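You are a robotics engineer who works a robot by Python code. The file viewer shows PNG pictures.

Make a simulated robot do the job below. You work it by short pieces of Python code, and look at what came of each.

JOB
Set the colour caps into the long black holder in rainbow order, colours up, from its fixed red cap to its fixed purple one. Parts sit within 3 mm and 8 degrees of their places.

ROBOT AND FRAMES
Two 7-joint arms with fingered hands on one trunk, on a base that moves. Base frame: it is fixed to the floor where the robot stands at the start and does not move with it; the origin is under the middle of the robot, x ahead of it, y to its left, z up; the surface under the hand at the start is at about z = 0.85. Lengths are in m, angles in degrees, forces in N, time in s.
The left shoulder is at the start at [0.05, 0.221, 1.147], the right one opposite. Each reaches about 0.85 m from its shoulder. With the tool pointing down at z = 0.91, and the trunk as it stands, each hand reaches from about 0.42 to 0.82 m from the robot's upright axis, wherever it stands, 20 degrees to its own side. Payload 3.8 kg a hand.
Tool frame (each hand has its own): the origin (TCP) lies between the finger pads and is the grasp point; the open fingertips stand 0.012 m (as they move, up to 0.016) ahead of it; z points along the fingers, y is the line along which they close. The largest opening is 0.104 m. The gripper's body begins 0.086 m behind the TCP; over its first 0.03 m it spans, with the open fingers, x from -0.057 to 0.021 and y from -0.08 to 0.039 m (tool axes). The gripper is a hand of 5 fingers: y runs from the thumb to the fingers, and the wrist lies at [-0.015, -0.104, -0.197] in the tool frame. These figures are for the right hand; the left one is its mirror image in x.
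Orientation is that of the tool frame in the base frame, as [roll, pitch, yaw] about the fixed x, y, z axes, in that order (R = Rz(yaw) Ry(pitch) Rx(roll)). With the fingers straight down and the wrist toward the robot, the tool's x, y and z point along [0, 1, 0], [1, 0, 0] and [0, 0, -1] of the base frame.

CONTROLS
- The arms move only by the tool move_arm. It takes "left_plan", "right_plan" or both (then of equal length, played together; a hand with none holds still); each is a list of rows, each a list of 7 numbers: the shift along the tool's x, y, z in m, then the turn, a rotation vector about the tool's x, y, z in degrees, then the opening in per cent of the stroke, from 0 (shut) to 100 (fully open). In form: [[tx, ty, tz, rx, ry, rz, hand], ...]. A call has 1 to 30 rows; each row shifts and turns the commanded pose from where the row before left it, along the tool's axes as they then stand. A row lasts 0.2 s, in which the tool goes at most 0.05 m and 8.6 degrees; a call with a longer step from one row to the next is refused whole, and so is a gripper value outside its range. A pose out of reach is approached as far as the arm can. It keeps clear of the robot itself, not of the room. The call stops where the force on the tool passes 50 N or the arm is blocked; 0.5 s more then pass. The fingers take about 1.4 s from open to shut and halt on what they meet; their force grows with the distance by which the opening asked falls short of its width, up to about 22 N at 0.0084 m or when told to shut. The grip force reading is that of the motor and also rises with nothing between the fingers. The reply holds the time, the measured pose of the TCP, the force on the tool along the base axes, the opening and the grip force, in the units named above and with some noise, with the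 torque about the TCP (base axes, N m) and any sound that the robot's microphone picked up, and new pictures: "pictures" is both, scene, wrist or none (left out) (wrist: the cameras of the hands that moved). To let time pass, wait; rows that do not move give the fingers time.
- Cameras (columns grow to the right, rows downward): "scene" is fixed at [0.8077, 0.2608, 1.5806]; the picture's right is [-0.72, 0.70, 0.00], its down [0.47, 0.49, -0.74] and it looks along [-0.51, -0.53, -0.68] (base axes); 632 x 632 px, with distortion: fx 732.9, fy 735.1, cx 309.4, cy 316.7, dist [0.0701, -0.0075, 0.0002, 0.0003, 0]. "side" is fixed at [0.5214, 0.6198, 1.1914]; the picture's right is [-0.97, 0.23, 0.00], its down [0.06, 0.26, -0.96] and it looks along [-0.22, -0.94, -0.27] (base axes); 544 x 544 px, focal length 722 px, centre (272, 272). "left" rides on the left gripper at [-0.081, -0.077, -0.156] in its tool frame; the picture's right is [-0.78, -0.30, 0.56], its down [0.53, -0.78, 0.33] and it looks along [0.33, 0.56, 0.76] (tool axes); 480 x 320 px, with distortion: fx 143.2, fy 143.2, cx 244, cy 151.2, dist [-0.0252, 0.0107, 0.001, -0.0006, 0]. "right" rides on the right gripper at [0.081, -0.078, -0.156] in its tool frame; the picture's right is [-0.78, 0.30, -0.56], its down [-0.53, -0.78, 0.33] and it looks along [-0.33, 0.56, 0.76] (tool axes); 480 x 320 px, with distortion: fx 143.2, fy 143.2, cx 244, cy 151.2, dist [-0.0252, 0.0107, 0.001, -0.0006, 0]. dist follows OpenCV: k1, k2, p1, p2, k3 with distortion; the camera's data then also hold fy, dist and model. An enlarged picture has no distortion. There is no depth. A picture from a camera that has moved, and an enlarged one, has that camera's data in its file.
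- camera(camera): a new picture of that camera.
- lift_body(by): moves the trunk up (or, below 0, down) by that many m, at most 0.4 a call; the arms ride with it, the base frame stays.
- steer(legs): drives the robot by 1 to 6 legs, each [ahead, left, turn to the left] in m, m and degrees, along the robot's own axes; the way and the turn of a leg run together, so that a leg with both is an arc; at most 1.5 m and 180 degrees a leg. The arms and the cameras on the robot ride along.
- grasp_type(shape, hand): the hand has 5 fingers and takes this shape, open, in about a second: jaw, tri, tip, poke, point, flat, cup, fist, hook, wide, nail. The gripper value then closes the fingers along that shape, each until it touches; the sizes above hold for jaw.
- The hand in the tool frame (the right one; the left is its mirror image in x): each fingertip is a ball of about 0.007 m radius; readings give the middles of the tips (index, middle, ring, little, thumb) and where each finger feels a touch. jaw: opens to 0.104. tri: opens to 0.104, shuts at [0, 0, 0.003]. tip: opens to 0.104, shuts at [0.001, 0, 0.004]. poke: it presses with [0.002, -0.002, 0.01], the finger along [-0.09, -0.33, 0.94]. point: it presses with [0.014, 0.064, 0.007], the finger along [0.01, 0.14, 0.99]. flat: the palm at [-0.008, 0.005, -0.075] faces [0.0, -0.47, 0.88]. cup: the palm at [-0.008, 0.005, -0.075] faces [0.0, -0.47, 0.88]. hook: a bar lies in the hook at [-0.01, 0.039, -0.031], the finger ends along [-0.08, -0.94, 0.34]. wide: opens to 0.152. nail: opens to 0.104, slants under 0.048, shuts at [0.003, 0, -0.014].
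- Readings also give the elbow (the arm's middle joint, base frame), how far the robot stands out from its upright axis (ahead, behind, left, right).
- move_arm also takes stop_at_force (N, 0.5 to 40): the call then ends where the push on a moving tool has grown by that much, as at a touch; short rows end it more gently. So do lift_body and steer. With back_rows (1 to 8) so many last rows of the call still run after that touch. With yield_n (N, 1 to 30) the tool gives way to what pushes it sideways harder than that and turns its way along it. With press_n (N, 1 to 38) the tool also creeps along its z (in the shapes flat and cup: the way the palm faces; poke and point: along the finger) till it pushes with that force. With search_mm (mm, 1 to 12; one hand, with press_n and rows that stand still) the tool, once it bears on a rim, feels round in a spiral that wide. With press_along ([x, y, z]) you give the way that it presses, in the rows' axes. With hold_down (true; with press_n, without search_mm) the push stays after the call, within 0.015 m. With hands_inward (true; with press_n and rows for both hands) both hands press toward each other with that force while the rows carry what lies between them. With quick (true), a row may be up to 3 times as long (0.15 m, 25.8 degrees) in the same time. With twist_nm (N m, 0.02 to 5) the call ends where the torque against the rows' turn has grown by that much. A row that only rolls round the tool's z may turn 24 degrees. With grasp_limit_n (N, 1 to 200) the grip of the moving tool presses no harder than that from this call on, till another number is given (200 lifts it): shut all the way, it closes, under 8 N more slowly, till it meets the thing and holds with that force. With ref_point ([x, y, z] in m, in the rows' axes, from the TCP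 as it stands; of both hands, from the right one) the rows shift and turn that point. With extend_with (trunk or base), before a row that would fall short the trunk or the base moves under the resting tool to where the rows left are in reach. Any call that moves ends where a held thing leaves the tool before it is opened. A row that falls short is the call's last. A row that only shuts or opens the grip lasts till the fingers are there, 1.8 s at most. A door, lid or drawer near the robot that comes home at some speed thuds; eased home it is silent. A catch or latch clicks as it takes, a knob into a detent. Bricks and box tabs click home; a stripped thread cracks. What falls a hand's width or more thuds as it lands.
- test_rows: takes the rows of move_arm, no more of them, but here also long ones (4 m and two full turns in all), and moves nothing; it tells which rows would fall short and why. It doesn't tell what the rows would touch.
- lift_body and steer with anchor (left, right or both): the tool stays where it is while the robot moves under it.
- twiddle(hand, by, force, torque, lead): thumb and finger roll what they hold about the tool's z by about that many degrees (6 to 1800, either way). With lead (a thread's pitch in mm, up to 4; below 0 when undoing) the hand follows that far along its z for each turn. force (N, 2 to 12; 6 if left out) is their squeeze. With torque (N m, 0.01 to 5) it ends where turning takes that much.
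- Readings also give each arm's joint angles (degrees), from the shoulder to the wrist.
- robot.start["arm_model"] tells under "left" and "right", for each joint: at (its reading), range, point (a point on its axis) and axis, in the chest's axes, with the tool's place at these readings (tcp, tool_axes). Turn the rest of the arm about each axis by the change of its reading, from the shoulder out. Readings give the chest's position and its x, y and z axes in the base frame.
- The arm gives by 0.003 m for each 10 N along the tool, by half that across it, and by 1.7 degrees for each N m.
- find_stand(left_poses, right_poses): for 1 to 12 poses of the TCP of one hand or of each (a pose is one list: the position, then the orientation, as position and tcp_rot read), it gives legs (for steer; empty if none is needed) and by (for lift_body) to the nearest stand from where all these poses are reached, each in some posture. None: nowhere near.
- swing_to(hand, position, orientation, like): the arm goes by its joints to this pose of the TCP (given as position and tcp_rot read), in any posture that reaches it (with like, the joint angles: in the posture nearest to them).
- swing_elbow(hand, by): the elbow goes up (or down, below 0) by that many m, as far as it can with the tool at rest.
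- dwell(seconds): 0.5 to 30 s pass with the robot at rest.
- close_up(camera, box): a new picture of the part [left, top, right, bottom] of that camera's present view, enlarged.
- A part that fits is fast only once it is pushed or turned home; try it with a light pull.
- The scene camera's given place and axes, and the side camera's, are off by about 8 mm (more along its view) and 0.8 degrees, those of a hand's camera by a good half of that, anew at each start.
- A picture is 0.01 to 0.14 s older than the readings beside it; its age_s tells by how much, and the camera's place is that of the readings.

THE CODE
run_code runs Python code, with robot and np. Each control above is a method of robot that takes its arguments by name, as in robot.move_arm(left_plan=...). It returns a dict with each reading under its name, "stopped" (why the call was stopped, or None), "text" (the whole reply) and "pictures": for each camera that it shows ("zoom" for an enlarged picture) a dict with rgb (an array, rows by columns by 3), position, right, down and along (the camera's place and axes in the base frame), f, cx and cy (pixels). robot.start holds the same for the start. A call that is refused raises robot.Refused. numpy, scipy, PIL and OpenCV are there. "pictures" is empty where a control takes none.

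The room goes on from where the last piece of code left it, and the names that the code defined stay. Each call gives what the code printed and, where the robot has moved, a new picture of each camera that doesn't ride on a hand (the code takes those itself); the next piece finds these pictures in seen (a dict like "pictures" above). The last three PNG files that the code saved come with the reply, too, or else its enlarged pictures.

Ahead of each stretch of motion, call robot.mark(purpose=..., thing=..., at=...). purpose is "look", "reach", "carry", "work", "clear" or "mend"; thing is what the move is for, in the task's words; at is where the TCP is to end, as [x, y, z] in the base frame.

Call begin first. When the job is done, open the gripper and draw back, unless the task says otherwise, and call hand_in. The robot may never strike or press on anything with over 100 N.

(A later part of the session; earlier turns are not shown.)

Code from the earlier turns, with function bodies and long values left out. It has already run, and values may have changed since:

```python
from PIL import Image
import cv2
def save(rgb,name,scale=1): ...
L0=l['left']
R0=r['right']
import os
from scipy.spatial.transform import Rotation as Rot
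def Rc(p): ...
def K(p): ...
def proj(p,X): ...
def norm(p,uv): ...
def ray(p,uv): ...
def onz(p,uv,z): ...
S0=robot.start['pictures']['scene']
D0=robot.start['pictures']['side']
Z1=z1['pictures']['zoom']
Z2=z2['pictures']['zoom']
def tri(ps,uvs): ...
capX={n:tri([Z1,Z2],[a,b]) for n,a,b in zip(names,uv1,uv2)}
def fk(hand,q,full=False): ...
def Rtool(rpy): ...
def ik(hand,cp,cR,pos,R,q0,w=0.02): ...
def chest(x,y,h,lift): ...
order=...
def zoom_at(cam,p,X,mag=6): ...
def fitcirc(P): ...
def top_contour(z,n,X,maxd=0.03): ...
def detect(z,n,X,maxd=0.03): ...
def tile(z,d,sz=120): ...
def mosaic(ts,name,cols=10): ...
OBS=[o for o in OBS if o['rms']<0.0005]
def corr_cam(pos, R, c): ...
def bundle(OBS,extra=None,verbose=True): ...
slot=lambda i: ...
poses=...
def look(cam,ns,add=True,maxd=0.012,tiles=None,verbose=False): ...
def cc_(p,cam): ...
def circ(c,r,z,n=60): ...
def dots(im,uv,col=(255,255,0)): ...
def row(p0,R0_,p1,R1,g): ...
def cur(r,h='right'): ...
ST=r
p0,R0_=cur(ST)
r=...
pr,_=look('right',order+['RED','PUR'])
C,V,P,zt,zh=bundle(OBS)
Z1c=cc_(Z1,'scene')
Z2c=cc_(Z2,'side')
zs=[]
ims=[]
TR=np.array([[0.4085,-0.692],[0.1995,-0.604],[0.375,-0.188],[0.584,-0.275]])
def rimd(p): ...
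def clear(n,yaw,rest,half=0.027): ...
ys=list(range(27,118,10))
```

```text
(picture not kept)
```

```python
YAW={n:67.2 for n in order}; YAW.update(red=70,amber=32,ygreen=60,blue=57)
from scipy.spatial.transform import Slerp
def Ryaw(y): return Rtool([180,0,y])
def rows_from(p0,R0_,pts,Rs,gs):
    out=[]
    for p,R,g in zip(pts,Rs,gs):
        out.append(row(p0,R0_,p,R,g)); p0,R0_=np.array(p),R
    return out
def bez(ctrl,n=400):
    from math import comb
    ctrl=np.array(ctrl); t=np.linspace(0,1,n)[:,None]; k=len(ctrl)-1
    return sum(comb(k,i)*t**i*(1-t)**(k-i)*ctrl[i] for i in range(k+1))
def timed(path,vmax=0.046,v0=0.012,v1=0.008,acc=0.014):
    # row ends along a dense path, easing in and out
    s=np.r_[0,np.cumsum(np.linalg.norm(np.diff(path,axis=0),axis=1))]; L=s[-1]
    for n in range(1,31):
        i=np.arange(n); st=np.minimum(vmax,np.minimum(v0+acc*i,v1+acc*i[::-1]))
        if st.sum()>=L: break
    c=np.cumsum(st)*L/st.sum()
    return np.c_[[np.interp(c,s,path[:,k]) for k in range(3)]].T,c/L
def smooth(u): u=np.clip(u,0,1); return u*u*(3-2*u)
def plan(p0,R0_,path,R1,g0,g1,rw=(0,1),gw=(0,1),**kw):
    pts,u=timed(path,**kw); sl=Slerp([0,1],Rot.from_matrix([R0_,R1]))
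    Rs=sl(smooth((u-rw[0])/(rw[1]-rw[0]))).as_matrix()
    gs=g0+(g1-g0)*np.clip((u-gw[0])/(gw[1]-gw[0]),0,1)
    return rows_from(p0,R0_,pts,Rs,gs)
def brief(r):
    print('t',r['time_s'],'stop',r['stopped'],r['right_position'],r['right_tcp_rot'],'F',r['right_wrist_force'],'w',r['right_width'],'gf',r['right_grip_force'],'tips',r['right_fingertips'][0],r['right_fingertips'][4],{k:v for k,v in r.items() if 'touch' in k or 'sound' in k})
p0,R0_=cur(ST); tgt=capX['red']+[0,0,0.035]
rows=plan(p0,R0_,bez([p0,p0+[0.1,0.04,-0.06],tgt+[0,0,0.1],tgt]),Ryaw(YAW['red']),100,40,gw=(0,0.8))
print(len(rows),robot.test_rows(right_plan=rows)['text'])
robot.mark(purpose='reach',thing='colour cap 1 (orange-red)',at=[float(v) for v in tgt])
ST=robot.move_arm(right_plan=rows); print(ST['text']); print(tgt)
ps=[robot.camera(camera='right')['pictures']['right'] for i in range(5)]
print(np.array([np.r_[p['position'],p['along']] for p in ps]))
tl=[]; pr,o=look('right',order+['RED','PUR'],tiles=tl,verbose=True)
save(pr['rgb'],'r.png',2)
```

```text
12 every row is in reach
right fingertips at the last pose, as now bent (base frame): [[0.458, -0.473, 0.908], [0.398, -0.461, 0.958], [0.388, -0.474, 0.966], [0.383, -0.485, 0.972], [0.347, -0.433, 0.909]]
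time_s: 28.0
left_position: [0.3665, -0.1417, 1.3523]
left_tcp_rot: [-179.8, -0.2, 76.0]
left_wrist_force: [0.3, 1.1, -0.6]
left_moment: [0.0, 0.01, 0.01]
left_width: 0.1039
left_grip_force: 0.1
left_shape: jaw
left_fingertips: [[-0.0055, 0.0585, 0.0034], [0.0111, 0.0593, 0.004], [0.0274, 0.0603, 0.0002], [0.0429, 0.0572, -0.0189], [-0.0002, -0.0596, 0.003]]
left_joint angles: [98.1, 5.4, -59.6, 92.8, 58.8, -115.2, 72.2]
left_elbow: [0.3172, 0.1722, 1.3782]
right_position: [0.4037, -0.4537, 0.9095]
right_tcp_rot: [-179.7, 0.1, 70.2]
right_wrist_force: [0.3, 0.5, 0.2]
right_moment: [0.0, -0.02, 0.0]
right_width: 0.0422
right_grip_force: 0.1
right_shape: tip
right_fingertips: [[0.0002, 0.0282, 0.0042], [-0.0088, -0.0036, -0.047], [-0.025, -0.007, -0.0544], [-0.0357, -0.0084, -0.0617], [0.0003, -0.0284, 0.0032]]
right_joint angles: [16.0, 37.6, -12.7, 85.7, 30.1, -58.5, 15.4]
right_elbow: [-0.0222, -0.3767, 1.1066]
right joints allow a turn about the tool's z of: [120.0, -90.0]
trunk travel left (down, up): [-0.396, 0.061]
robot x, y, heading: [-0.0263, 0.0276, -14.2]
stands out: [0.589, 0.377, 0.32, 0.464]
chest position: [-0.0528, 0.0382, 1.3255]
chest axes: [[0.97, -0.243, -0.0108], [0.243, 0.97, 0.0001], [0.0104, -0.0027, 0.9999]]
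[ 0.40325756 -0.45320864  0.91024102]
[[ 0.3585 -0.3514  1.066   0.4054 -0.5029 -0.7634]
 [ 0.3585 -0.3514  1.066   0.4054 -0.5029 -0.7634]
 [ 0.3585 -0.3514  1.066   0.4054 -0.5029 -0.7634]
 [ 0.3585 -0.3514  1.066   0.4054 -0.5029 -0.7634]
 [ 0.3585 -0.3514  1.066   0.4054 -0.5029 -0.7634]]
right red [ 0.03 -2.03] 10.35 0.07
right ored [ 0.37 -2.56] 10.34 0.04
right orange [ 0.3  -1.69] 10.37 0.07
right amber [-0.24 -1.79] 10.24 0.31
right ygreen [-0.18 -2.17] 10.33 0.07
right lime [-0.38 -3.11] 10.38 0.08
right green [ 0.35 -2.09] 10.32 0.05
right green2 [ 0.06 -1.52] 10.26 0.11
right teal1 [ 0.05 -2.52] 10.31 0.06
right teal2 [-0.3 -2.6] 10.3 0.08
right cyan [ 0.29 -1.37] 10.28 0.1
right blue3 [-0.18 -2.42] 10.26 0.08
right blue2 bad (np.float64(0.0065206632116119505), np.float64(0.0015684682079533053))
right blue [-0.1  -1.59] 10.14 0.13
right indigo [ 0.43 -2.38] 10.29 0.05
right violet [-0.29 -2.15] 10.27 0.1
right purple bad None
at 28 s; pictures: scene, side, r.png
```

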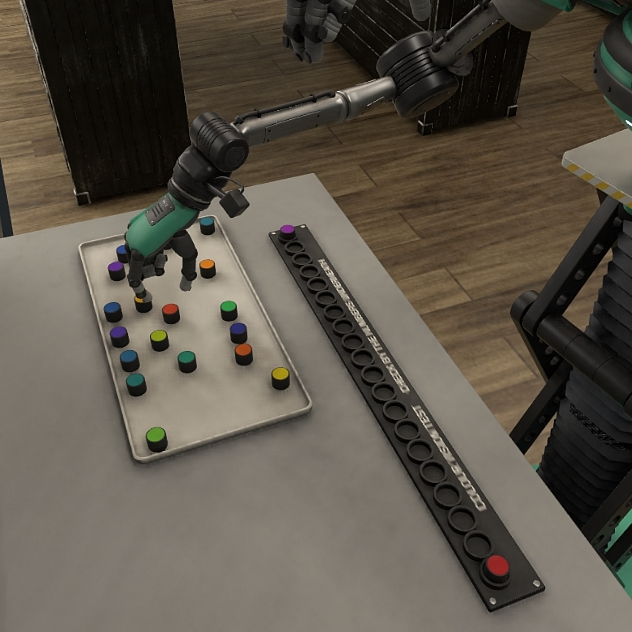

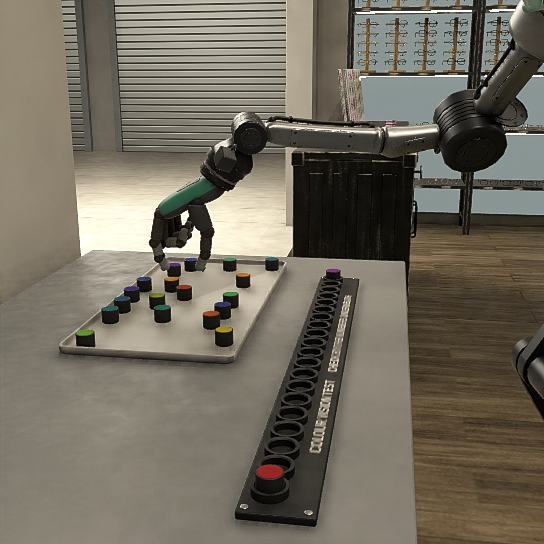

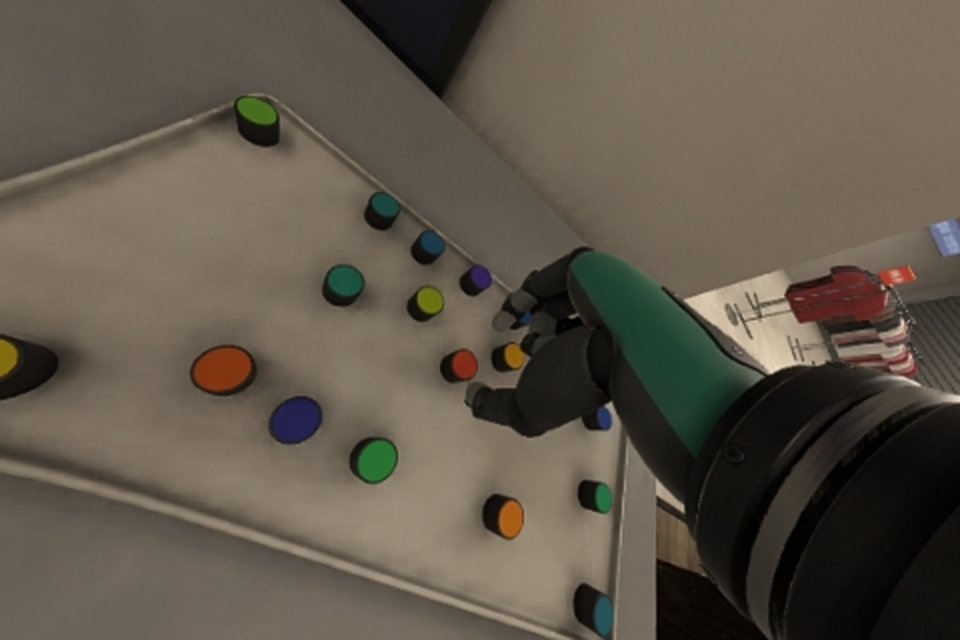

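```python
OBS=[o for o in OBS if not(o['cam']=='right' and o['rms']>0.00025)]
C,V,P,zt,zh=bundle(OBS)
for n in P: capX[n]=P[n].copy()
print(capX['red'],capX['RED'],capX['PUR'])
def tips(r):
    p,R=cur(r); return [p+R@np.array(r['right_fingertips'][i]) for i in (0,4)]
def ball(z,X,rad,n=40):
    a=np.linspace(0,2*np.pi,n,endpoint=False)[:,None]; d=X-z['position']; d/=np.linalg.norm(d)
    e1=np.cross(d,z['down']); e1/=np.linalg.norm(e1); e2=np.cross(d,e1)
    return proj(z,X+rad*(np.cos(a)*e1+np.sin(a)*e2))
def view3(r,X,name='m.png',ring=None,cap=None,gain=1.8):
    ims=[];out={}
    for cam in ('side','scene','right'):
        p={'side':D0,'scene':S0}.get(cam) or robot.camera(camera=cam)['pictures'][cam]
        z=cc_(zoom_at(cam,cc_(p,cam),X,6 if cam!='right' else 4.5),cam); out[cam]=z
        im=np.clip(255*(z['rgb']/255*gain)**0.8,0,255).astype(np.uint8)
        s=632/im.shape[0]; im=cv2.resize(im,None,fx=s,fy=s,interpolation=cv2.INTER_CUBIC)
        f=lambda uv:(uv+0.5)*s-0.5
        for t in tips(r): dots(im,f(ball(z,t,0.007)),(255,0,0))
        if ring is not None:
            dots(im,f(proj(z,circ(ring,0.0127,zh-0.012,90))),(255,255,0)); dots(im,f(proj(z,circ(ring,0.0158,zh-0.012,90))),(255,255,0))
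        if cap is not None:
            dots(im,f(proj(z,circ(cap,0.0104,cap[2],90))),(0,255,255)); dots(im,f(proj(z,circ(cap,0.0117,cap[2]-0.0185,90))),(0,255,255))
        ims.append(im)
    save(np.hstack(ims),name); return out
VV=view3(ST,cur(ST)[0]-[0,0,0.012],cap=capX['red'])
```

```text
scene [-6.2 -8.6 14.3] [-0.03 -0.   -0.42]
side [ 1.5 -6.7  4.8] [ 0.23 -0.5  -0.35]
right [-2.4  3.2 -1.9] [ 0.07 -0.08  0.28]
left [ 3.3  2.  -4.8] [ 0.01  0.15 -0.22]
z 0.8751 0.8791 sd mm [2.47 2.47 1.3  1.31 1.44 1.37] cost 24.8 376
scene0 20 0.18; side0 20 0.17; right0 18 0.23; left0 9 0.29; right1 19 0.31; left2 19 0.36; right3 19 0.27; left4 17 0.28; right5 14 0.22; 
[ 0.39947462 -0.45491576  0.87512108] [0.39693346 0.10137462 0.87908169] [ 0.15162726 -0.47389218  0.87908169]
at 28 s; pictures: none, as the robot has not moved
```

View /workdir/runs/start0/m.png

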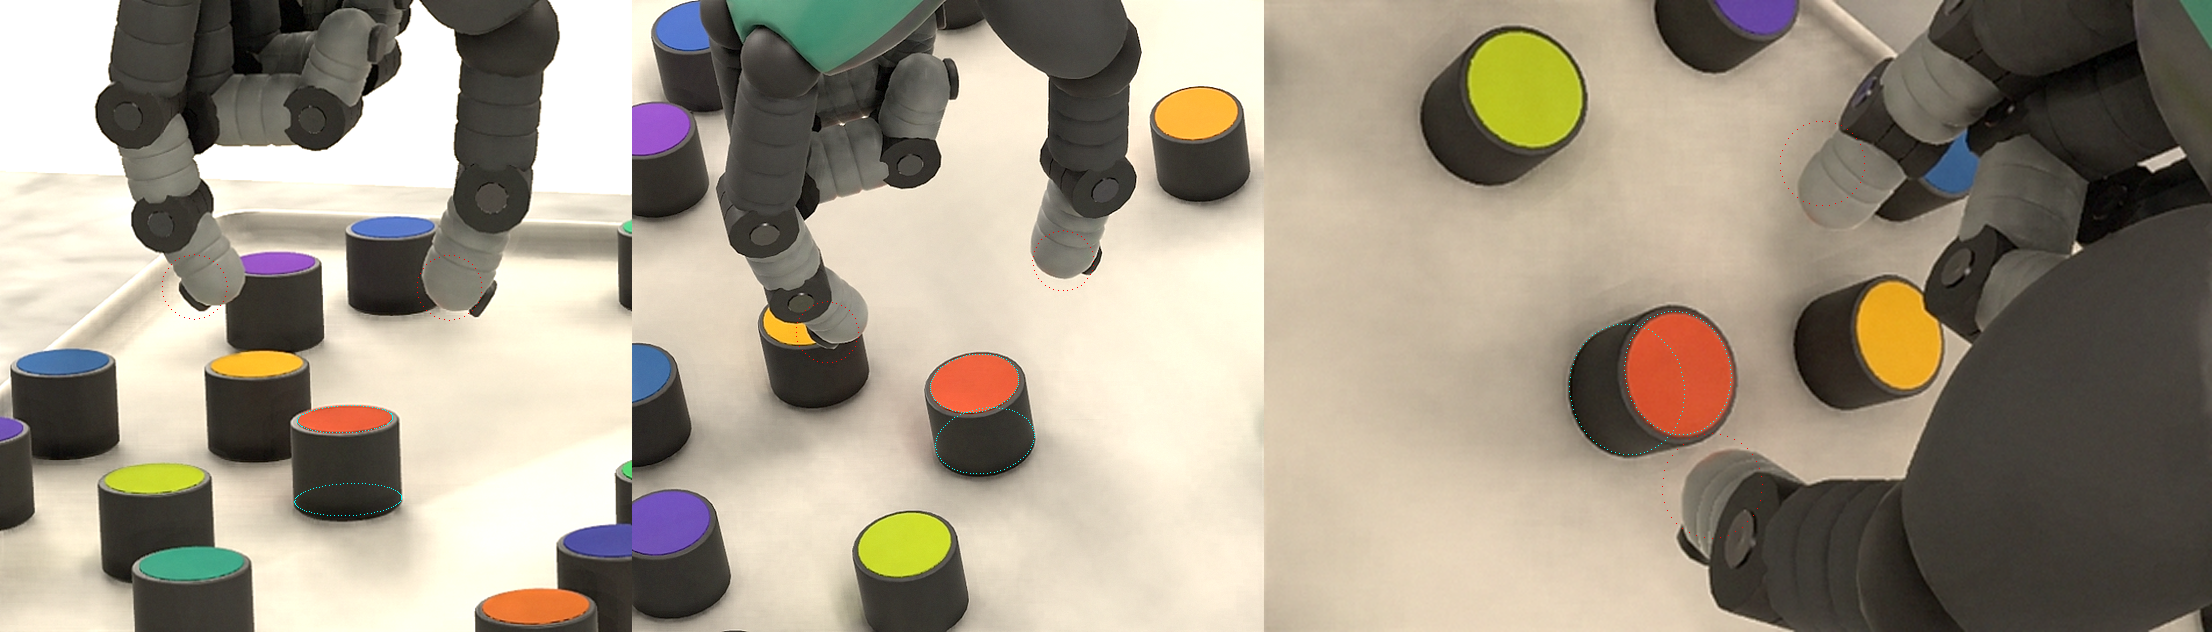

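```python
def uncorr(z,cam):
    R=Rot.from_rotvec(C[cam][3:]).as_matrix().T@Rc(z); return z['position']-C[cam][:3]@R,R
KN=[]
tp=tips(ST)
for cam,uvs in (('side',[(211,274),(455,280)]),('scene',[(203,313),(431,247)]),('right',[(576,185),(463,498)])):
    z=VV[cam]; s=632/z['rgb'].shape[0]; uv=(np.array(uvs)+0.5)/s-0.5
    pos,R=uncorr(z,cam); KN.append((cam,pos,R,np.array(tp),norm(z,uv)))
def extra(C,P,zt,zh):
    r=[]
    for cam,pos,R,X,nr in KN:
        p,Rr=corr_cam(pos,R,C[cam]); c=(X-p)@Rr.T
        r.append(((c[:,:2]/c[:,2:]-nr)*c[:,2:]).mean(0)/0.0008)
    return np.concatenate(r)
C,V,P,zt,zh=bundle(OBS,extra)
for n in P: capX[n]=P[n].copy()
print(extra(C,P,zt,zh).round(2)); print(capX['red'],capX['RED'],capX['PUR'],np.linalg.norm(P['RED']-P['PUR'])/19)
_view3=view3
def view3(r,X,name='m.png',**kw):
    o=_view3(r,X,name,**kw); im=Image.open(name); im.crop((0,0,1264,632)).save('a_'+name); im.crop((1264,0,im.width,632)).save('b_'+name); os.remove(name); return o
VV=view3(ST,cur(ST)[0]-[0,0,0.012],cap=capX['red'])
```

```text
scene [-6.5 -5.6 13.6] [-0.02  0.02 -0.39]
side [ 0.3 -4.3  3.4] [ 0.23 -0.46 -0.34]
right [-4.4  1.3  0.1] [ 0.04 -0.09  0.31]
left [ 2.8  2.1 -1.8] [ 0.02  0.19 -0.18]
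z 0.8731 0.8771 sd mm [0.72 0.74 0.53 0.85 1.09 1.03] cost 28.0 382
scene0 20 0.17; side0 20 0.17; right0 18 0.27; left0 9 0.32; right1 19 0.31; left2 19 0.38; right3 19 0.27; left4 17 0.26; right5 14 0.21; 
[-0.38 -0.4  -0.14  0.55 -0.65 -0.51]
[ 0.40189129 -0.4534985   0.87309621] [0.39895541 0.1028441  0.87708361] [ 0.15407106 -0.47257719  0.87708361] 0.03291380559258746
at 28 s; pictures: a_m.png, b_m.png
```

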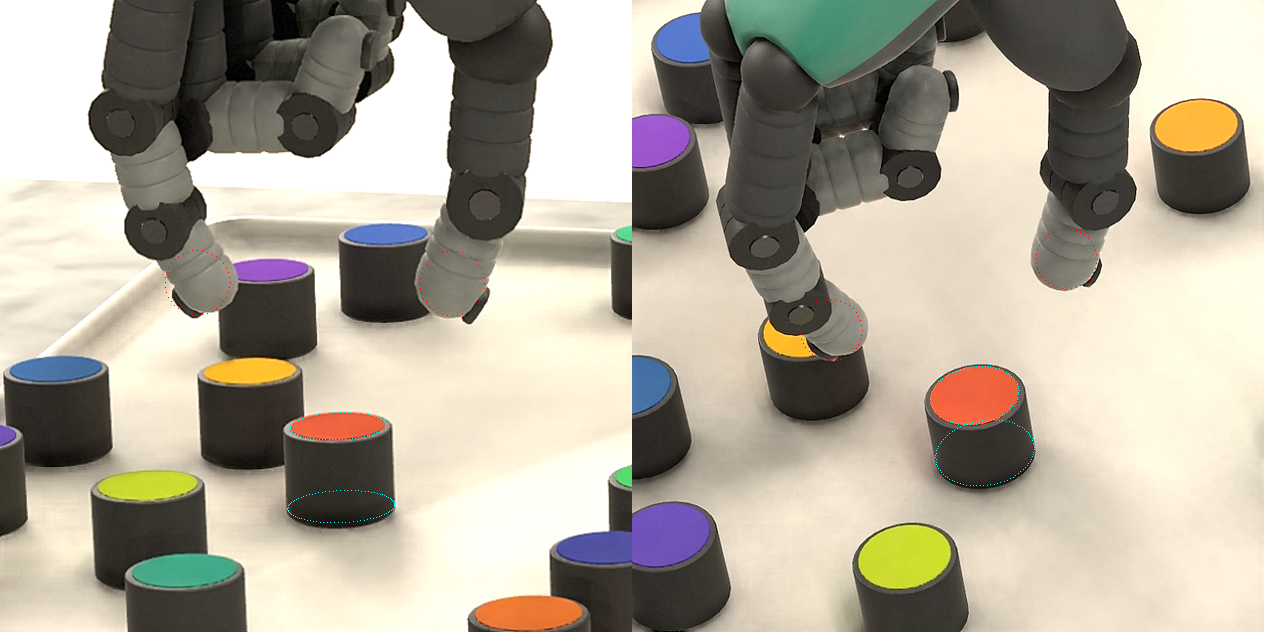

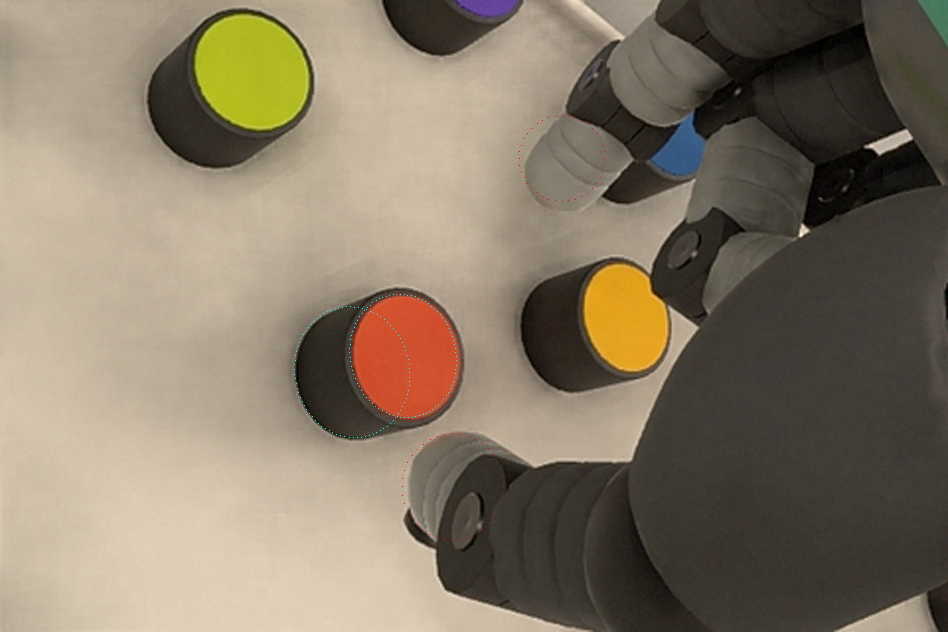

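```python
p0,R0_=cur(ST); tgt=capX['red']+[0,0,-0.0008]
rows=plan(p0,R0_,bez([p0,np.r_[tgt[:2],p0[2]-0.012],tgt]),Ryaw(YAW['red']),40,40,v0=0.014,v1=0.006,acc=0.008)
robot.mark(purpose='reach',thing='colour cap 1 (orange-red)',at=[float(v) for v in tgt])
ST=robot.move_arm(right_plan=rows); brief(ST); print(tgt,len(rows))
pr,o=look('right',order+['RED','PUR'],verbose=True)
VV=view3(ST,cur(ST)[0]-[0,0,0.005],cap=capX['red'])
```

```text
t 29.9 stop None [0.4018, -0.4538, 0.8731] [179.7, -0.2, 69.7] F [-0.4, -0.8, -0.2] w 0.0424 gf 0.1 tips [0.0002, 0.0282, 0.0042] [0.0002, -0.0284, 0.0033] {}
[ 0.40189129 -0.4534985   0.87229621] 4
right red [-0.15  1.97] 10.35 0.07
right ored [0.08 0.94] 10.32 0.04
right orange [0.49 2.44] 10.35 0.07
right amber bad None
right ygreen [-0.55  1.75] 10.32 0.08
right lime [-1.22  0.52] 10.38 0.08
right green [0.24 1.65] 10.31 0.05
right green2 [0.35 3.04] 10.26 0.11
right teal1 [-0.51  1.27] 10.3 0.06
right teal2 [-1.03  1.29] 10.3 0.07
right blue3 [-0.77  1.55] 10.27 0.08
right blue2 bad None
right blue bad None
right indigo [0.2  1.29] 10.28 0.04
right violet [-0.82  2.08] 10.24 0.09
right purple bad None
at 30 s; pictures: scene, side, a_m.png, b_m.png
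```

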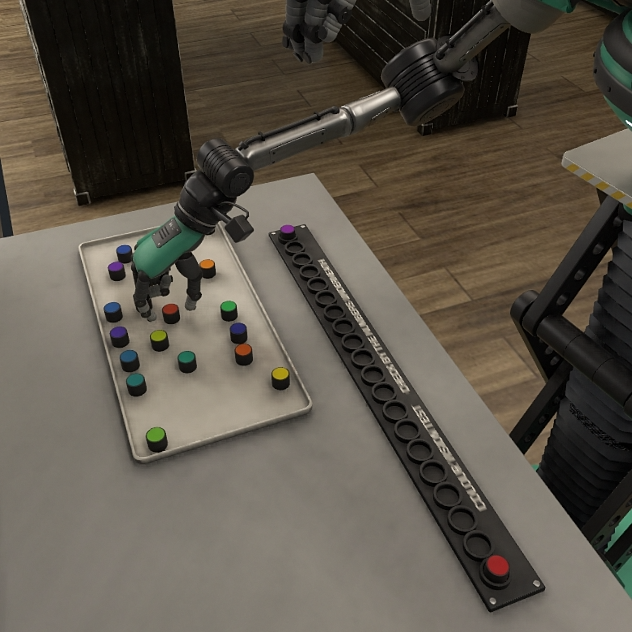

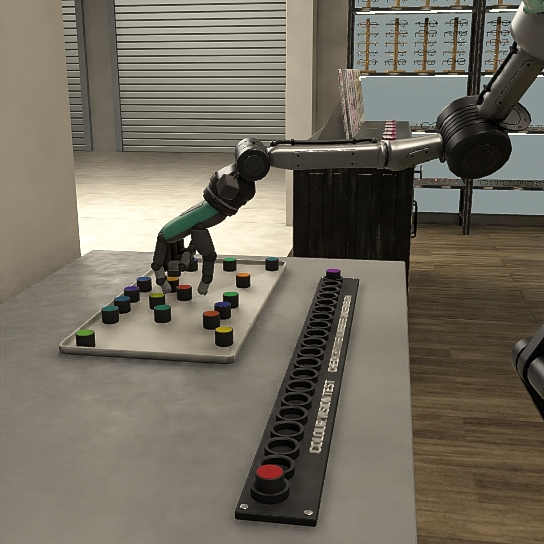

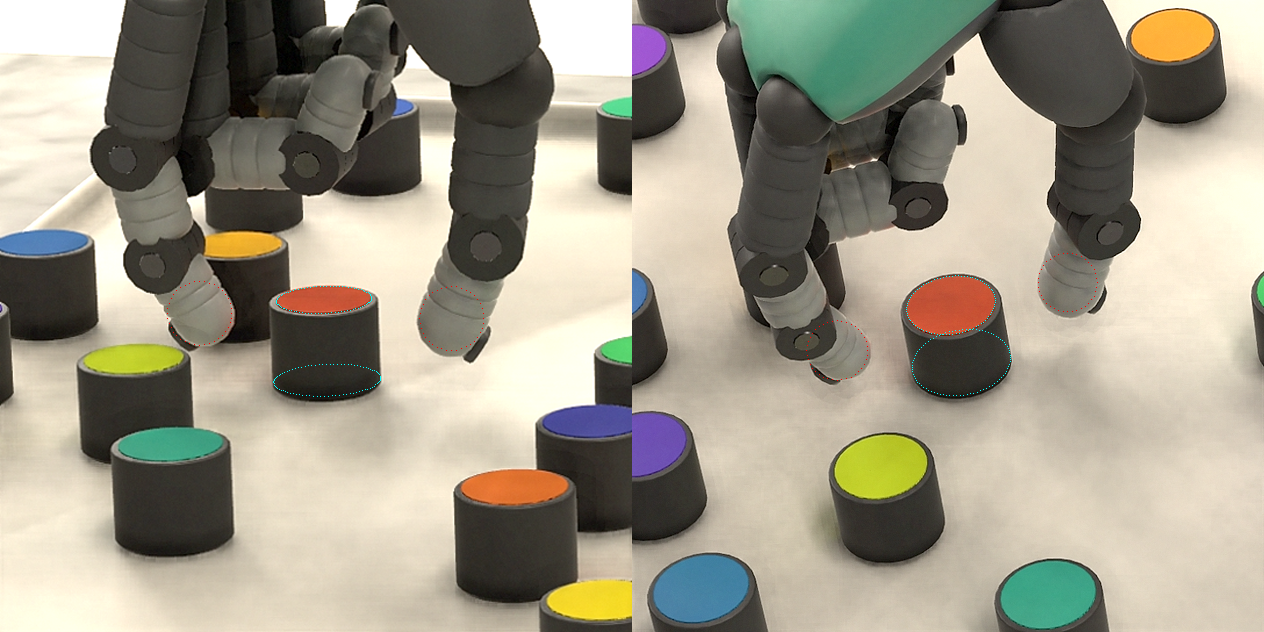

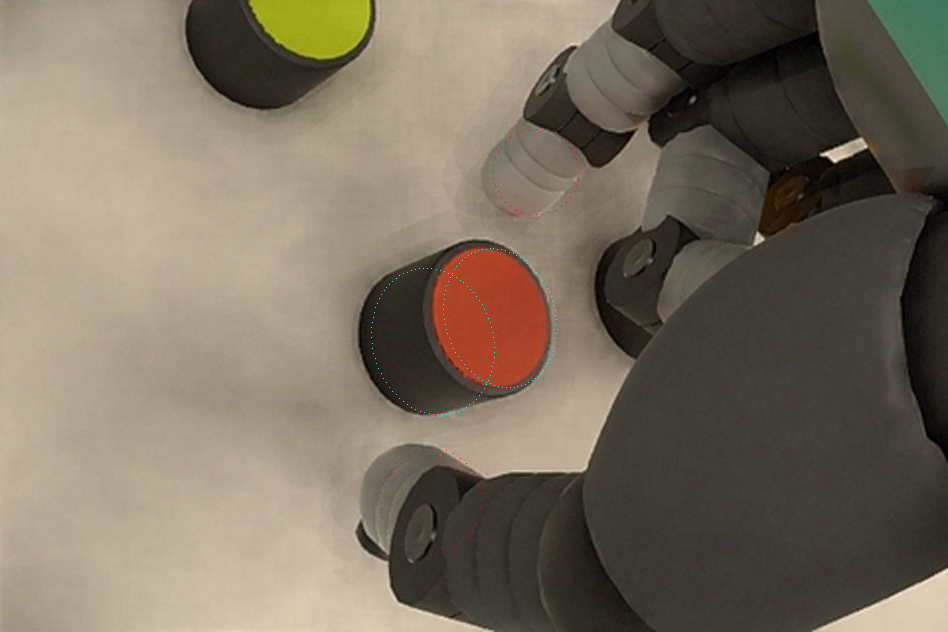

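```python
ps0,Rs0=cur(robot.start)
MT=Rs0.T@(R0['position']-ps0); MR=Rc(R0)@Rs0
print(MT,MR)
def tcp_from_cam(p):
    R=Rc(p).T@MR; u,_,vt=np.linalg.svd(R); R=u@vt
    return p['position']-R@MT,R
def rpy(R): return Rot.from_matrix(R).as_euler('xyz',degrees=True)
pp,RR=tcp_from_cam(pr); print(pp.round(4),rpy(RR).round(2))
for i in range(4):
    r=robot.dwell(seconds=0.5); p=robot.camera(camera='right')['pictures']['right']; pp,RR=tcp_from_cam(p)
    z=zoom_at('right',cc_(p,'right'),capX['red']); d=detect(cc_(z,'right'),'red',capX['red'])
    print(r['right_position'],r['right_tcp_rot'],pp.round(4),rpy(RR).round(2),((d['xy']-capX['red'][:2])*1e3).round(2),d['nrm'].round(4),r['right_joint angles'],r['chest position'])
save(np.zeros((8,8,3)),'x.png')
```

```text
[ 0.0821276  -0.0788     -0.15614358] [[-0.77726922  0.2969     -0.55464425]
 [-0.53471816 -0.7763      0.33383377]
 [-0.33137025  0.5561      0.76217951]]
[ 0.4024 -0.4531  0.8722] [1.7958e+02 2.0000e-02 6.9640e+01]
[0.4019, -0.454, 0.8734] [179.7, -0.2, 69.7] [ 0.4026 -0.4532  0.8725] [1.7957e+02 2.0000e-02 6.9640e+01] [-0.18  2.13] [0.0182 0.1785] [14.7, 35.5, -13.6, 81.4, 28.2, -52.7, 15.2] [-0.0528, 0.0381, 1.3255]
[0.4019, -0.454, 0.8734] [179.7, -0.2, 69.7] [ 0.4025 -0.4532  0.8725] [1.7958e+02 2.0000e-02 6.9640e+01] [-0.25  2.09] [0.0185 0.1782] [14.7, 35.5, -13.6, 81.4, 28.2, -52.7, 15.2] [-0.0528, 0.0381, 1.3255]
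[0.4019, -0.4539, 0.8733] [179.7, -0.2, 69.7] [ 0.4025 -0.4531  0.8724] [1.7958e+02 2.0000e-02 6.9640e+01] [-0.26  2.21] [0.0188 0.1782] [14.7, 35.5, -13.6, 81.4, 28.2, -52.7, 15.2] [-0.0528, 0.0381, 1.3255]
[0.4019, -0.4539, 0.8733] [179.7, -0.2, 69.7] [ 0.4025 -0.4531  0.8724] [1.7958e+02 2.0000e-02 6.9640e+01] [-0.27  2.18] [0.0189 0.1783] [14.7, 35.5, -13.6, 81.4, 28.2, -52.7, 15.2] [-0.0528, 0.0381, 1.3255]
at 32 s; pictures: scene, side, x.png
```

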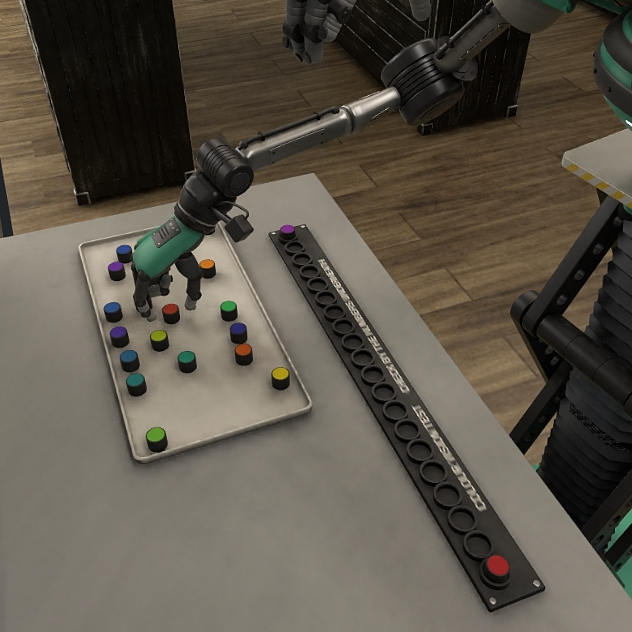

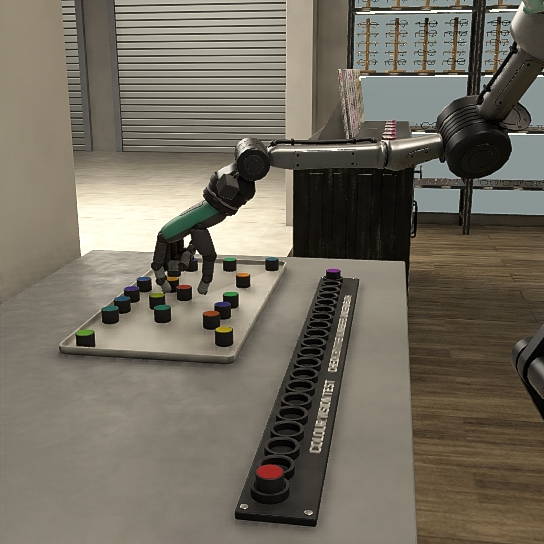

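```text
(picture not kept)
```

```python
def orth(R): u,_,vt=np.linalg.svd(R); return u@vt
MOUNT={}
for h,pc in (('right',R0),('left',L0)):
    p_,R_=cur(robot.start,h); MOUNT[h]=(R_.T@(pc['position']-p_),orth(Rc(pc)@R_))
def campose(h,pos,rot):
    R=Rtool(rot); return np.array(pos)+R@MOUNT[h][0],MOUNT[h][1]@R.T
RD={'right0':([0.3239,-0.501,1.0546],[180,0.1,90]),'left0':([0.4239,-0.0725,1.1815],[-179.9,0,90]),
 'right1':([0.1112,-0.4988,1.2236],[180,-0.1,76]),'left2':([0.313,-0.1074,1.3518],[-179.8,-0.2,76]),
 'right3':([0.1642,-0.5332,1.2247],[180,-0.1,76]),'left4':([0.3663,-0.1417,1.3523],[-179.8,-0.2,76]),
 'right5':([0.4037,-0.4537,0.9095],[-179.7,0.1,70.2]),'right6':([0.4018,-0.4538,0.8731],[179.7,-0.2,69.7])}
import copy
print('stated poses'); _=bundle(OBS,extra)
OBS2=[dict(o) for o in OBS]; seenv=set()
for o in OBS2:
    if o['view'] in RD:
        pos,R=campose(o['cam'],*RD[o['view']])
        if o['view'] not in seenv:
            seenv.add(o['view']); print(o['view'],((o['pos']-pos)*1e3).round(1),np.degrees(Rot.from_matrix(orth(o['R']).T@R).as_rotvec()).round(2))
        o['pos'],o['R']=pos,R
KN0=list(KN); KN[2]=('right',*campose('right',*RD['right5']),KN[2][3],KN[2][4])
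print('reading poses'); C2,V2,P2,zt2,zh2=bundle(OBS2,extra); print(extra(C2,P2,zt2,zh2).round(2))
for v in V2: print(v,(V2[v][:3]*1e3).round(2),np.degrees(V2[v][3:]).round(2))
print(P2['red'],P2['RED'],P2['PUR'],np.linalg.norm(P2['RED']-P2['PUR'])/19)
```

```text
stated poses
scene [-5.7 -5.3 12.2] [-0.03  0.05 -0.36]
side [ 1.1 -4.2  1.9] [ 0.23 -0.42 -0.33]
right [-3.9  1.2 -0.3] [ 0.01 -0.04  0.35]
left [ 2.1  2.1 -2.4] [ 0.06  0.21 -0.16]
z 0.873 0.877 sd mm [0.71 0.74 0.5  0.85 1.07 1.02] cost 36.4 412
scene0 20 0.16; side0 20 0.18; right0 18 0.27; left0 9 0.35; right1 19 0.35; left2 19 0.39; right3 19 0.27; left4 17 0.26; right5 14 0.23; right6 12 0.31; 
right0 [-0.  0.  0.] [ 0. -0.  0.]
left0 [ 0. -0.  0.] [ 0. -0. -0.]
right1 [-1.  -0.1  0.6] [-0.16  0.01 -0.02]
left2 [-1.1 -0.1  0.9] [-0.12  0.02 -0.12]
right3 [ 1.6 -1.5 -0.3] [-0.17  0.09 -0.01]
left4 [-0.4 -0.2 -0.4] [-0.05 -0.02 -0.18]
right5 [ 0.3 -1.6  0.1] [-0.18  0.07 -0.05]
right6 [ 0.7  1.5 -1.4] [-0.25 -0.03 -0.06]
reading poses
scene [-6.7 -5.8 14.9] [-0.02  0.04 -0.37]
side [ 0.4 -4.5  5. ] [ 0.23 -0.43 -0.33]
right [-3.6  1.2  1. ] [ 0.07 -0.22  0.39]
left [ 3.6  1.7 -1.8] [-0.03  0.13 -0.21]
z 0.8732 0.8772 sd mm [0.71 0.73 0.52 0.84 1.07 1.04] cost 50.4 412
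scene0 20 0.17; side0 20 0.17; right0 18 0.28; left0 9 0.36; right1 19 0.47; left2 19 0.48; right3 19 0.44; left4 17 0.36; right5 14 0.27; right6 12 0.32; 
[-0.05 -0.18  0.34  0.71  0.29  0.1 ]
left0 [ 0.07 -0.12  0.17] [0.02 0.06 0.03]
left2 [-0.37  0.32 -0.64] [ 0.03 -0.1  -0.06]
left4 [ 0.32 -0.16  0.35] [-0.05  0.03  0.02]
right0 [-0.14  0.06  0.28] [ 0.    0.04 -0.03]
right1 [ 0.11  0.43 -0.73] [ 0.07 -0.    0.  ]
right3 [-0.13 -0.21  1.26] [ 0.   -0.05 -0.01]
right5 [ 0.65  0.15 -0.18] [-0.04  0.02  0.04]
right6 [-0.47 -0.42 -0.21] [-0.03 -0.01  0.01]
[ 0.4021386  -0.45381439  0.87324371] [0.39890319 0.10185926 0.8772413 ] [ 0.15460662 -0.47298688  0.8772413 ] 0.03287384171080079
at 32 s; pictures: none, as the robot has not moved
```

```python
KN[:]=KN0
C,V,P,zt,zh=bundle(OBS,extra,verbose=False)
for n in P: capX[n]=P[n].copy()
robot.mark(purpose='reach',thing='colour cap 1 (orange-red)',at=[float(v) for v in tgt])
ST=robot.move_arm(right_plan=[[0,0,0,0,0,0,0]],grasp_limit_n=8); print(ST['text'])
VV=view3(ST,cur(ST)[0]-[0,0,0.005],cap=capX['red'])
```

```text
time_s: 33.9
left_position: [0.3665, -0.1417, 1.3522]
left_tcp_rot: [-179.8, -0.2, 76.0]
left_wrist_force: [0.0, 0.2, -0.9]
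left_mean force: [0.23, 0.08, -0.03]
left_moment: [0.04, 0.01, 0.02]
left_width: 0.1039
left_grip_force: 0.1
left_shape: jaw
left_fingertips: [[-0.0055, 0.0585, 0.0034], [0.0111, 0.0593, 0.004], [0.0274, 0.0603, 0.0002], [0.0429, 0.0572, -0.0189], [-0.0002, -0.0596, 0.003]]
left_joint angles: [98.1, 5.4, -59.7, 92.8, 58.8, -115.2, 72.2]
left_elbow: [0.3166, 0.1739, 1.3793]
right_position: [0.4018, -0.4539, 0.8733]
right_tcp_rot: [179.7, -0.2, 69.7]
right_wrist_force: [-0.9, 0.5, -0.1]
right_mean force: [0.1, 0.03, 0.02]
right_moment: [0.02, -0.04, 0.03]
right_width: 0.0224
right_grip_force: 7.8
right_shape: tip
right_fingertips: [[0.0005, 0.0169, 0.0043], [-0.0088, -0.003, -0.0533], [-0.0253, -0.0069, -0.0604], [-0.0363, -0.0067, -0.066], [-0.0006, -0.0176, 0.0028]]
right_touch: [[0.0009, 0.0123, 0.0031], -, -, -, [0.0004, -0.0116, 0.003]]
right_joint angles: [14.7, 35.5, -13.6, 81.4, 28.2, -52.7, 15.2]
right_elbow: [-0.0264, -0.3647, 1.1007]
right joints allow a turn about the tool's z of: [110.0, -80.0]
trunk travel left (down, up): [-0.396, 0.061]
robot x, y, heading: [-0.0263, 0.0276, -14.2]
stands out: [0.579, 0.377, 0.32, 0.453]
chest position: [-0.0528, 0.0381, 1.3255]
chest axes: [[0.97, -0.243, -0.0108], [0.243, 0.97, 0.0001], [0.0105, -0.0027, 0.9999]]
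at 34 s; pictures: scene, side, a_m.png, b_m.png
```

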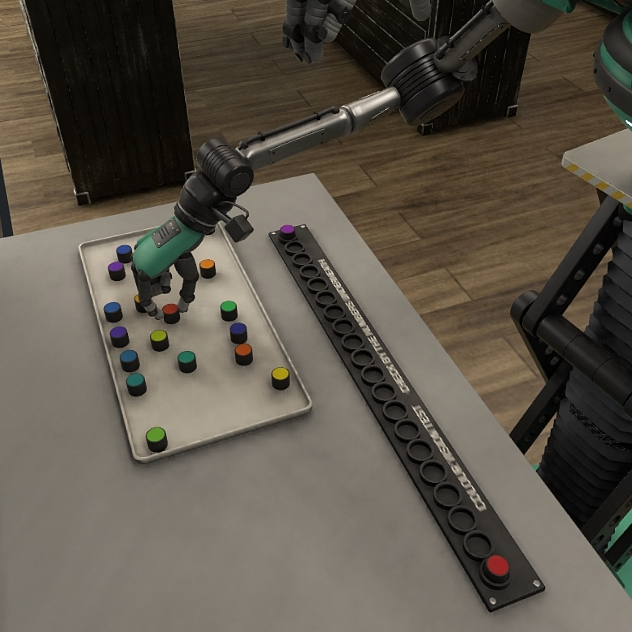

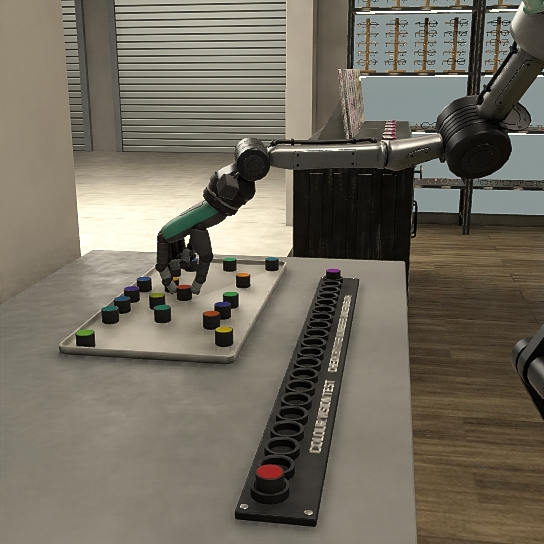

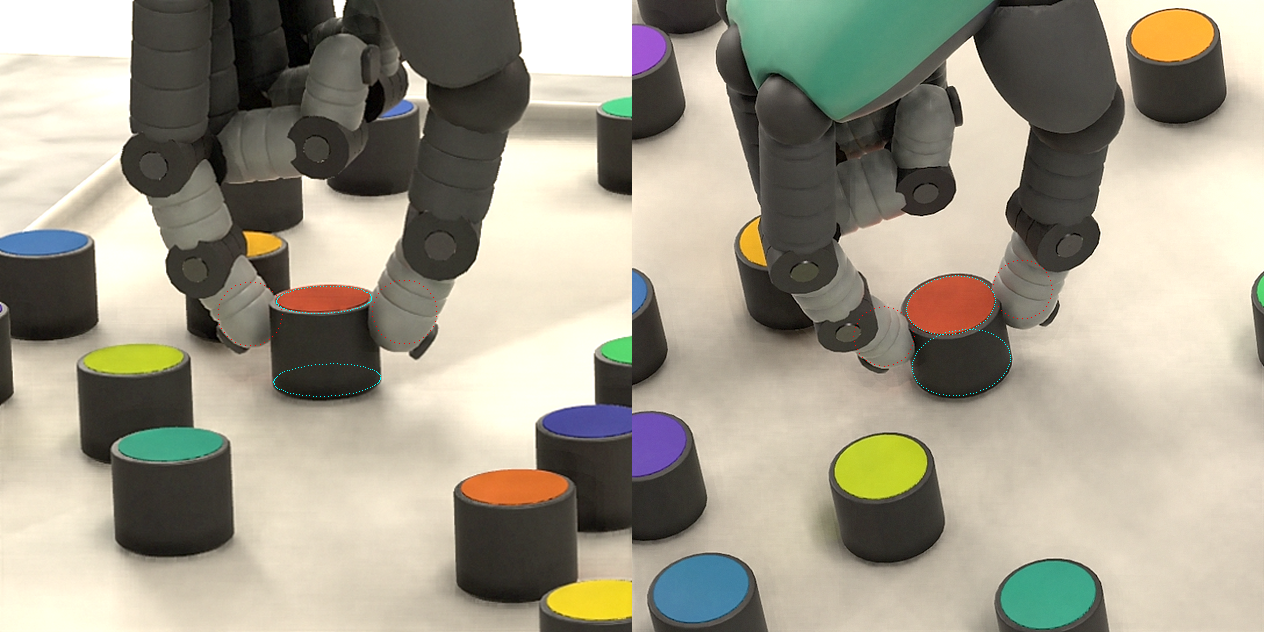

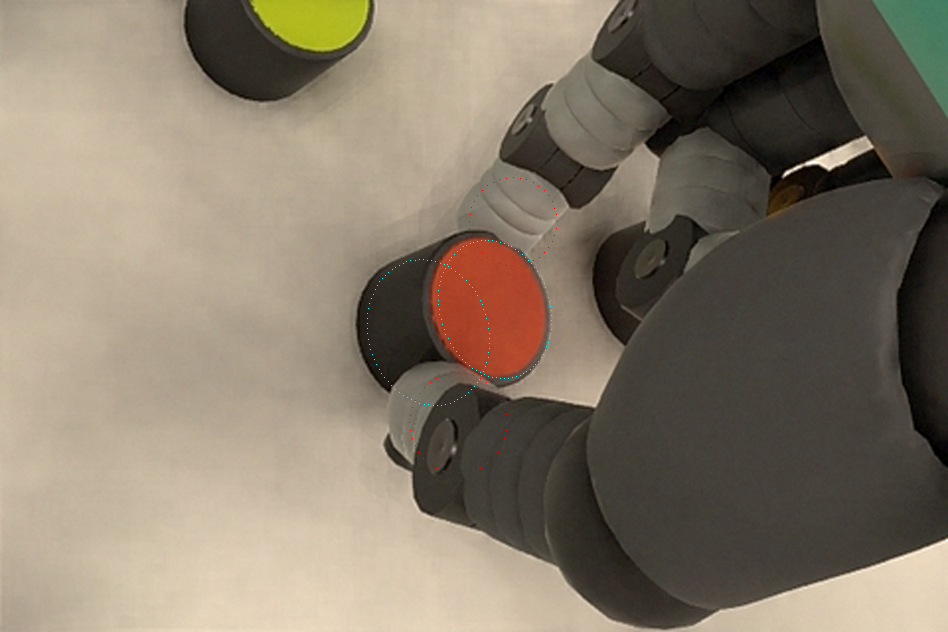

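```python
CMD=[np.array([0.4016,-0.4535,0.8731]),Rtool([179.7,-0.15,69.75])]
def advance(rows):
    p,R=CMD
    for r in rows:
        p=p+R@np.array(r[:3]); R=R@Rot.from_rotvec(np.radians(r[3:6])).as_matrix()
    return [p,R]
def go(rows,**kw):
    global ST,CMD
    ST=robot.move_arm(right_plan=rows,**kw)
    CMD=advance(rows) if ST['stopped'] is None else list(cur(ST))
    brief(ST); print('   err',((cur(ST)[0]-CMD[0])*1e3).round(1),'q',ST['right_joint angles'],ST.get('right_touch'))
    return ST
def arc(p0,p1,h,up0=0.02,up1=0.02):
    # straight up, rounded corner, across at height h, rounded corner, straight down
    p0=np.array(p0);p1=np.array(p1); a=np.r_[p0[:2],h]; b=np.r_[p1[:2],h]; d=b-a; L=np.linalg.norm(d); d/=L; c=min(0.08,L/2)
    s0=p0+[0,0,up0]; s1=p1+[0,0,up1]
    return np.vstack([bez([p0,s0],20),bez([s0,a,a+c*d],100),bez([a+c*d,b-c*d],50),bez([b-c*d,b,s1],100),bez([s1,p1],20)])
def heldpos(n,guess,show=None):
    ds=[];zs=[]
    for cam,p in (('scene',S0),('side',D0)):
        z=cc_(zoom_at(cam,cc_(p,cam),guess),cam); d=detect(z,n,np.array(guess),0.012); ds.append(d); zs.append(z)
    if any(d is None for d in ds): return None,ds
    X=tri(zs,[d['uv'] for d in ds])
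    ds=[detect(z,n,X,0.012) for z in zs]; X=tri(zs,[d['uv'] for d in ds])
    print('   held',n,X.round(4),'r',[round(d['r']*1e3,2) for d in ds],'rms',[round(d['rms']*1e3,2) for d in ds],'px',[(proj(z,X)[0]-d['uv']).round(1) for z,d in zip(zs,ds)])
    return X,ds
X,_=heldpos('red',capX['red']); print(X-capX['red'],X-cur(ST)[0])
yaw0=np.degrees(np.arctan2(*(capX['RED']-capX['PUR'])[[1,0]]))
tgt=slot(1)+[0,0,0.012]
rows=plan(*CMD,arc(CMD[0],tgt,0.935,0.02,0.012),Ryaw(yaw0+5),0,0,rw=(0.1,0.9))
t=robot.test_rows(right_plan=rows)['text']; print(len(rows),t)
assert 'every row' in t
robot.mark(purpose='carry',thing='colour cap 1 (orange-red)',at=[float(v) for v in tgt])
go(rows)
X,_=heldpos('red',tgt); print('off',((X-slot(1))*1e3).round(2),X-cur(ST)[0])
VV=view3(ST,X-[0,0,0.012],cap=X,ring=slot(1))
```

```text
held red [ 0.4022 -0.4532  0.8734] r [np.float64(10.39), np.float64(10.32)] rms [np.float64(0.1), np.float64(0.25)] px [array([-0.1, -0.2]), array([0.3, 0. ])]
[0.00014278 0.00010684 0.00038094] [4.43730405e-04 7.45778458e-04 9.84988250e-05]
16 every row is in reach
right fingertips at the last pose, as now bent (base frame): [[0.403, 0.07, 0.885], [0.38, 0.067, 0.942], [0.372, 0.053, 0.949], [0.368, 0.042, 0.955], [0.37, 0.079, 0.886]]
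t 37.5 stop None [0.3867, 0.0742, 0.8895] [179.8, 0.1, 71.9] F [0.8, -0.9, -0.2] w 0.0224 gf 7.8 tips [-0.0005, 0.0163, 0.0034] [-0.0006, -0.0176, 0.0028] {'right_touch': [[0.0007, 0.012, 0.0036], None, None, None, [-0.0004, -0.0116, 0.0025]]}
   err [0.9 0.8 0.5] q [30.6, -4.1, -70.7, 81.9, -8.9, -85.8, 74.7] [[0.0007, 0.012, 0.0036], None, None, None, [-0.0004, -0.0116, 0.0025]]
   held red [0.3844 0.074  0.8905] r [np.float64(10.14), np.float64(10.53)] rms [np.float64(0.52), np.float64(0.12)] px [array([-0.3,  0. ]), array([ 0.6, -0. ])]
off [-1.47  0.59 13.45] [-0.00234808 -0.00017484  0.00095154]
at 38 s; pictures: scene, side, a_m.png, b_m.png
```

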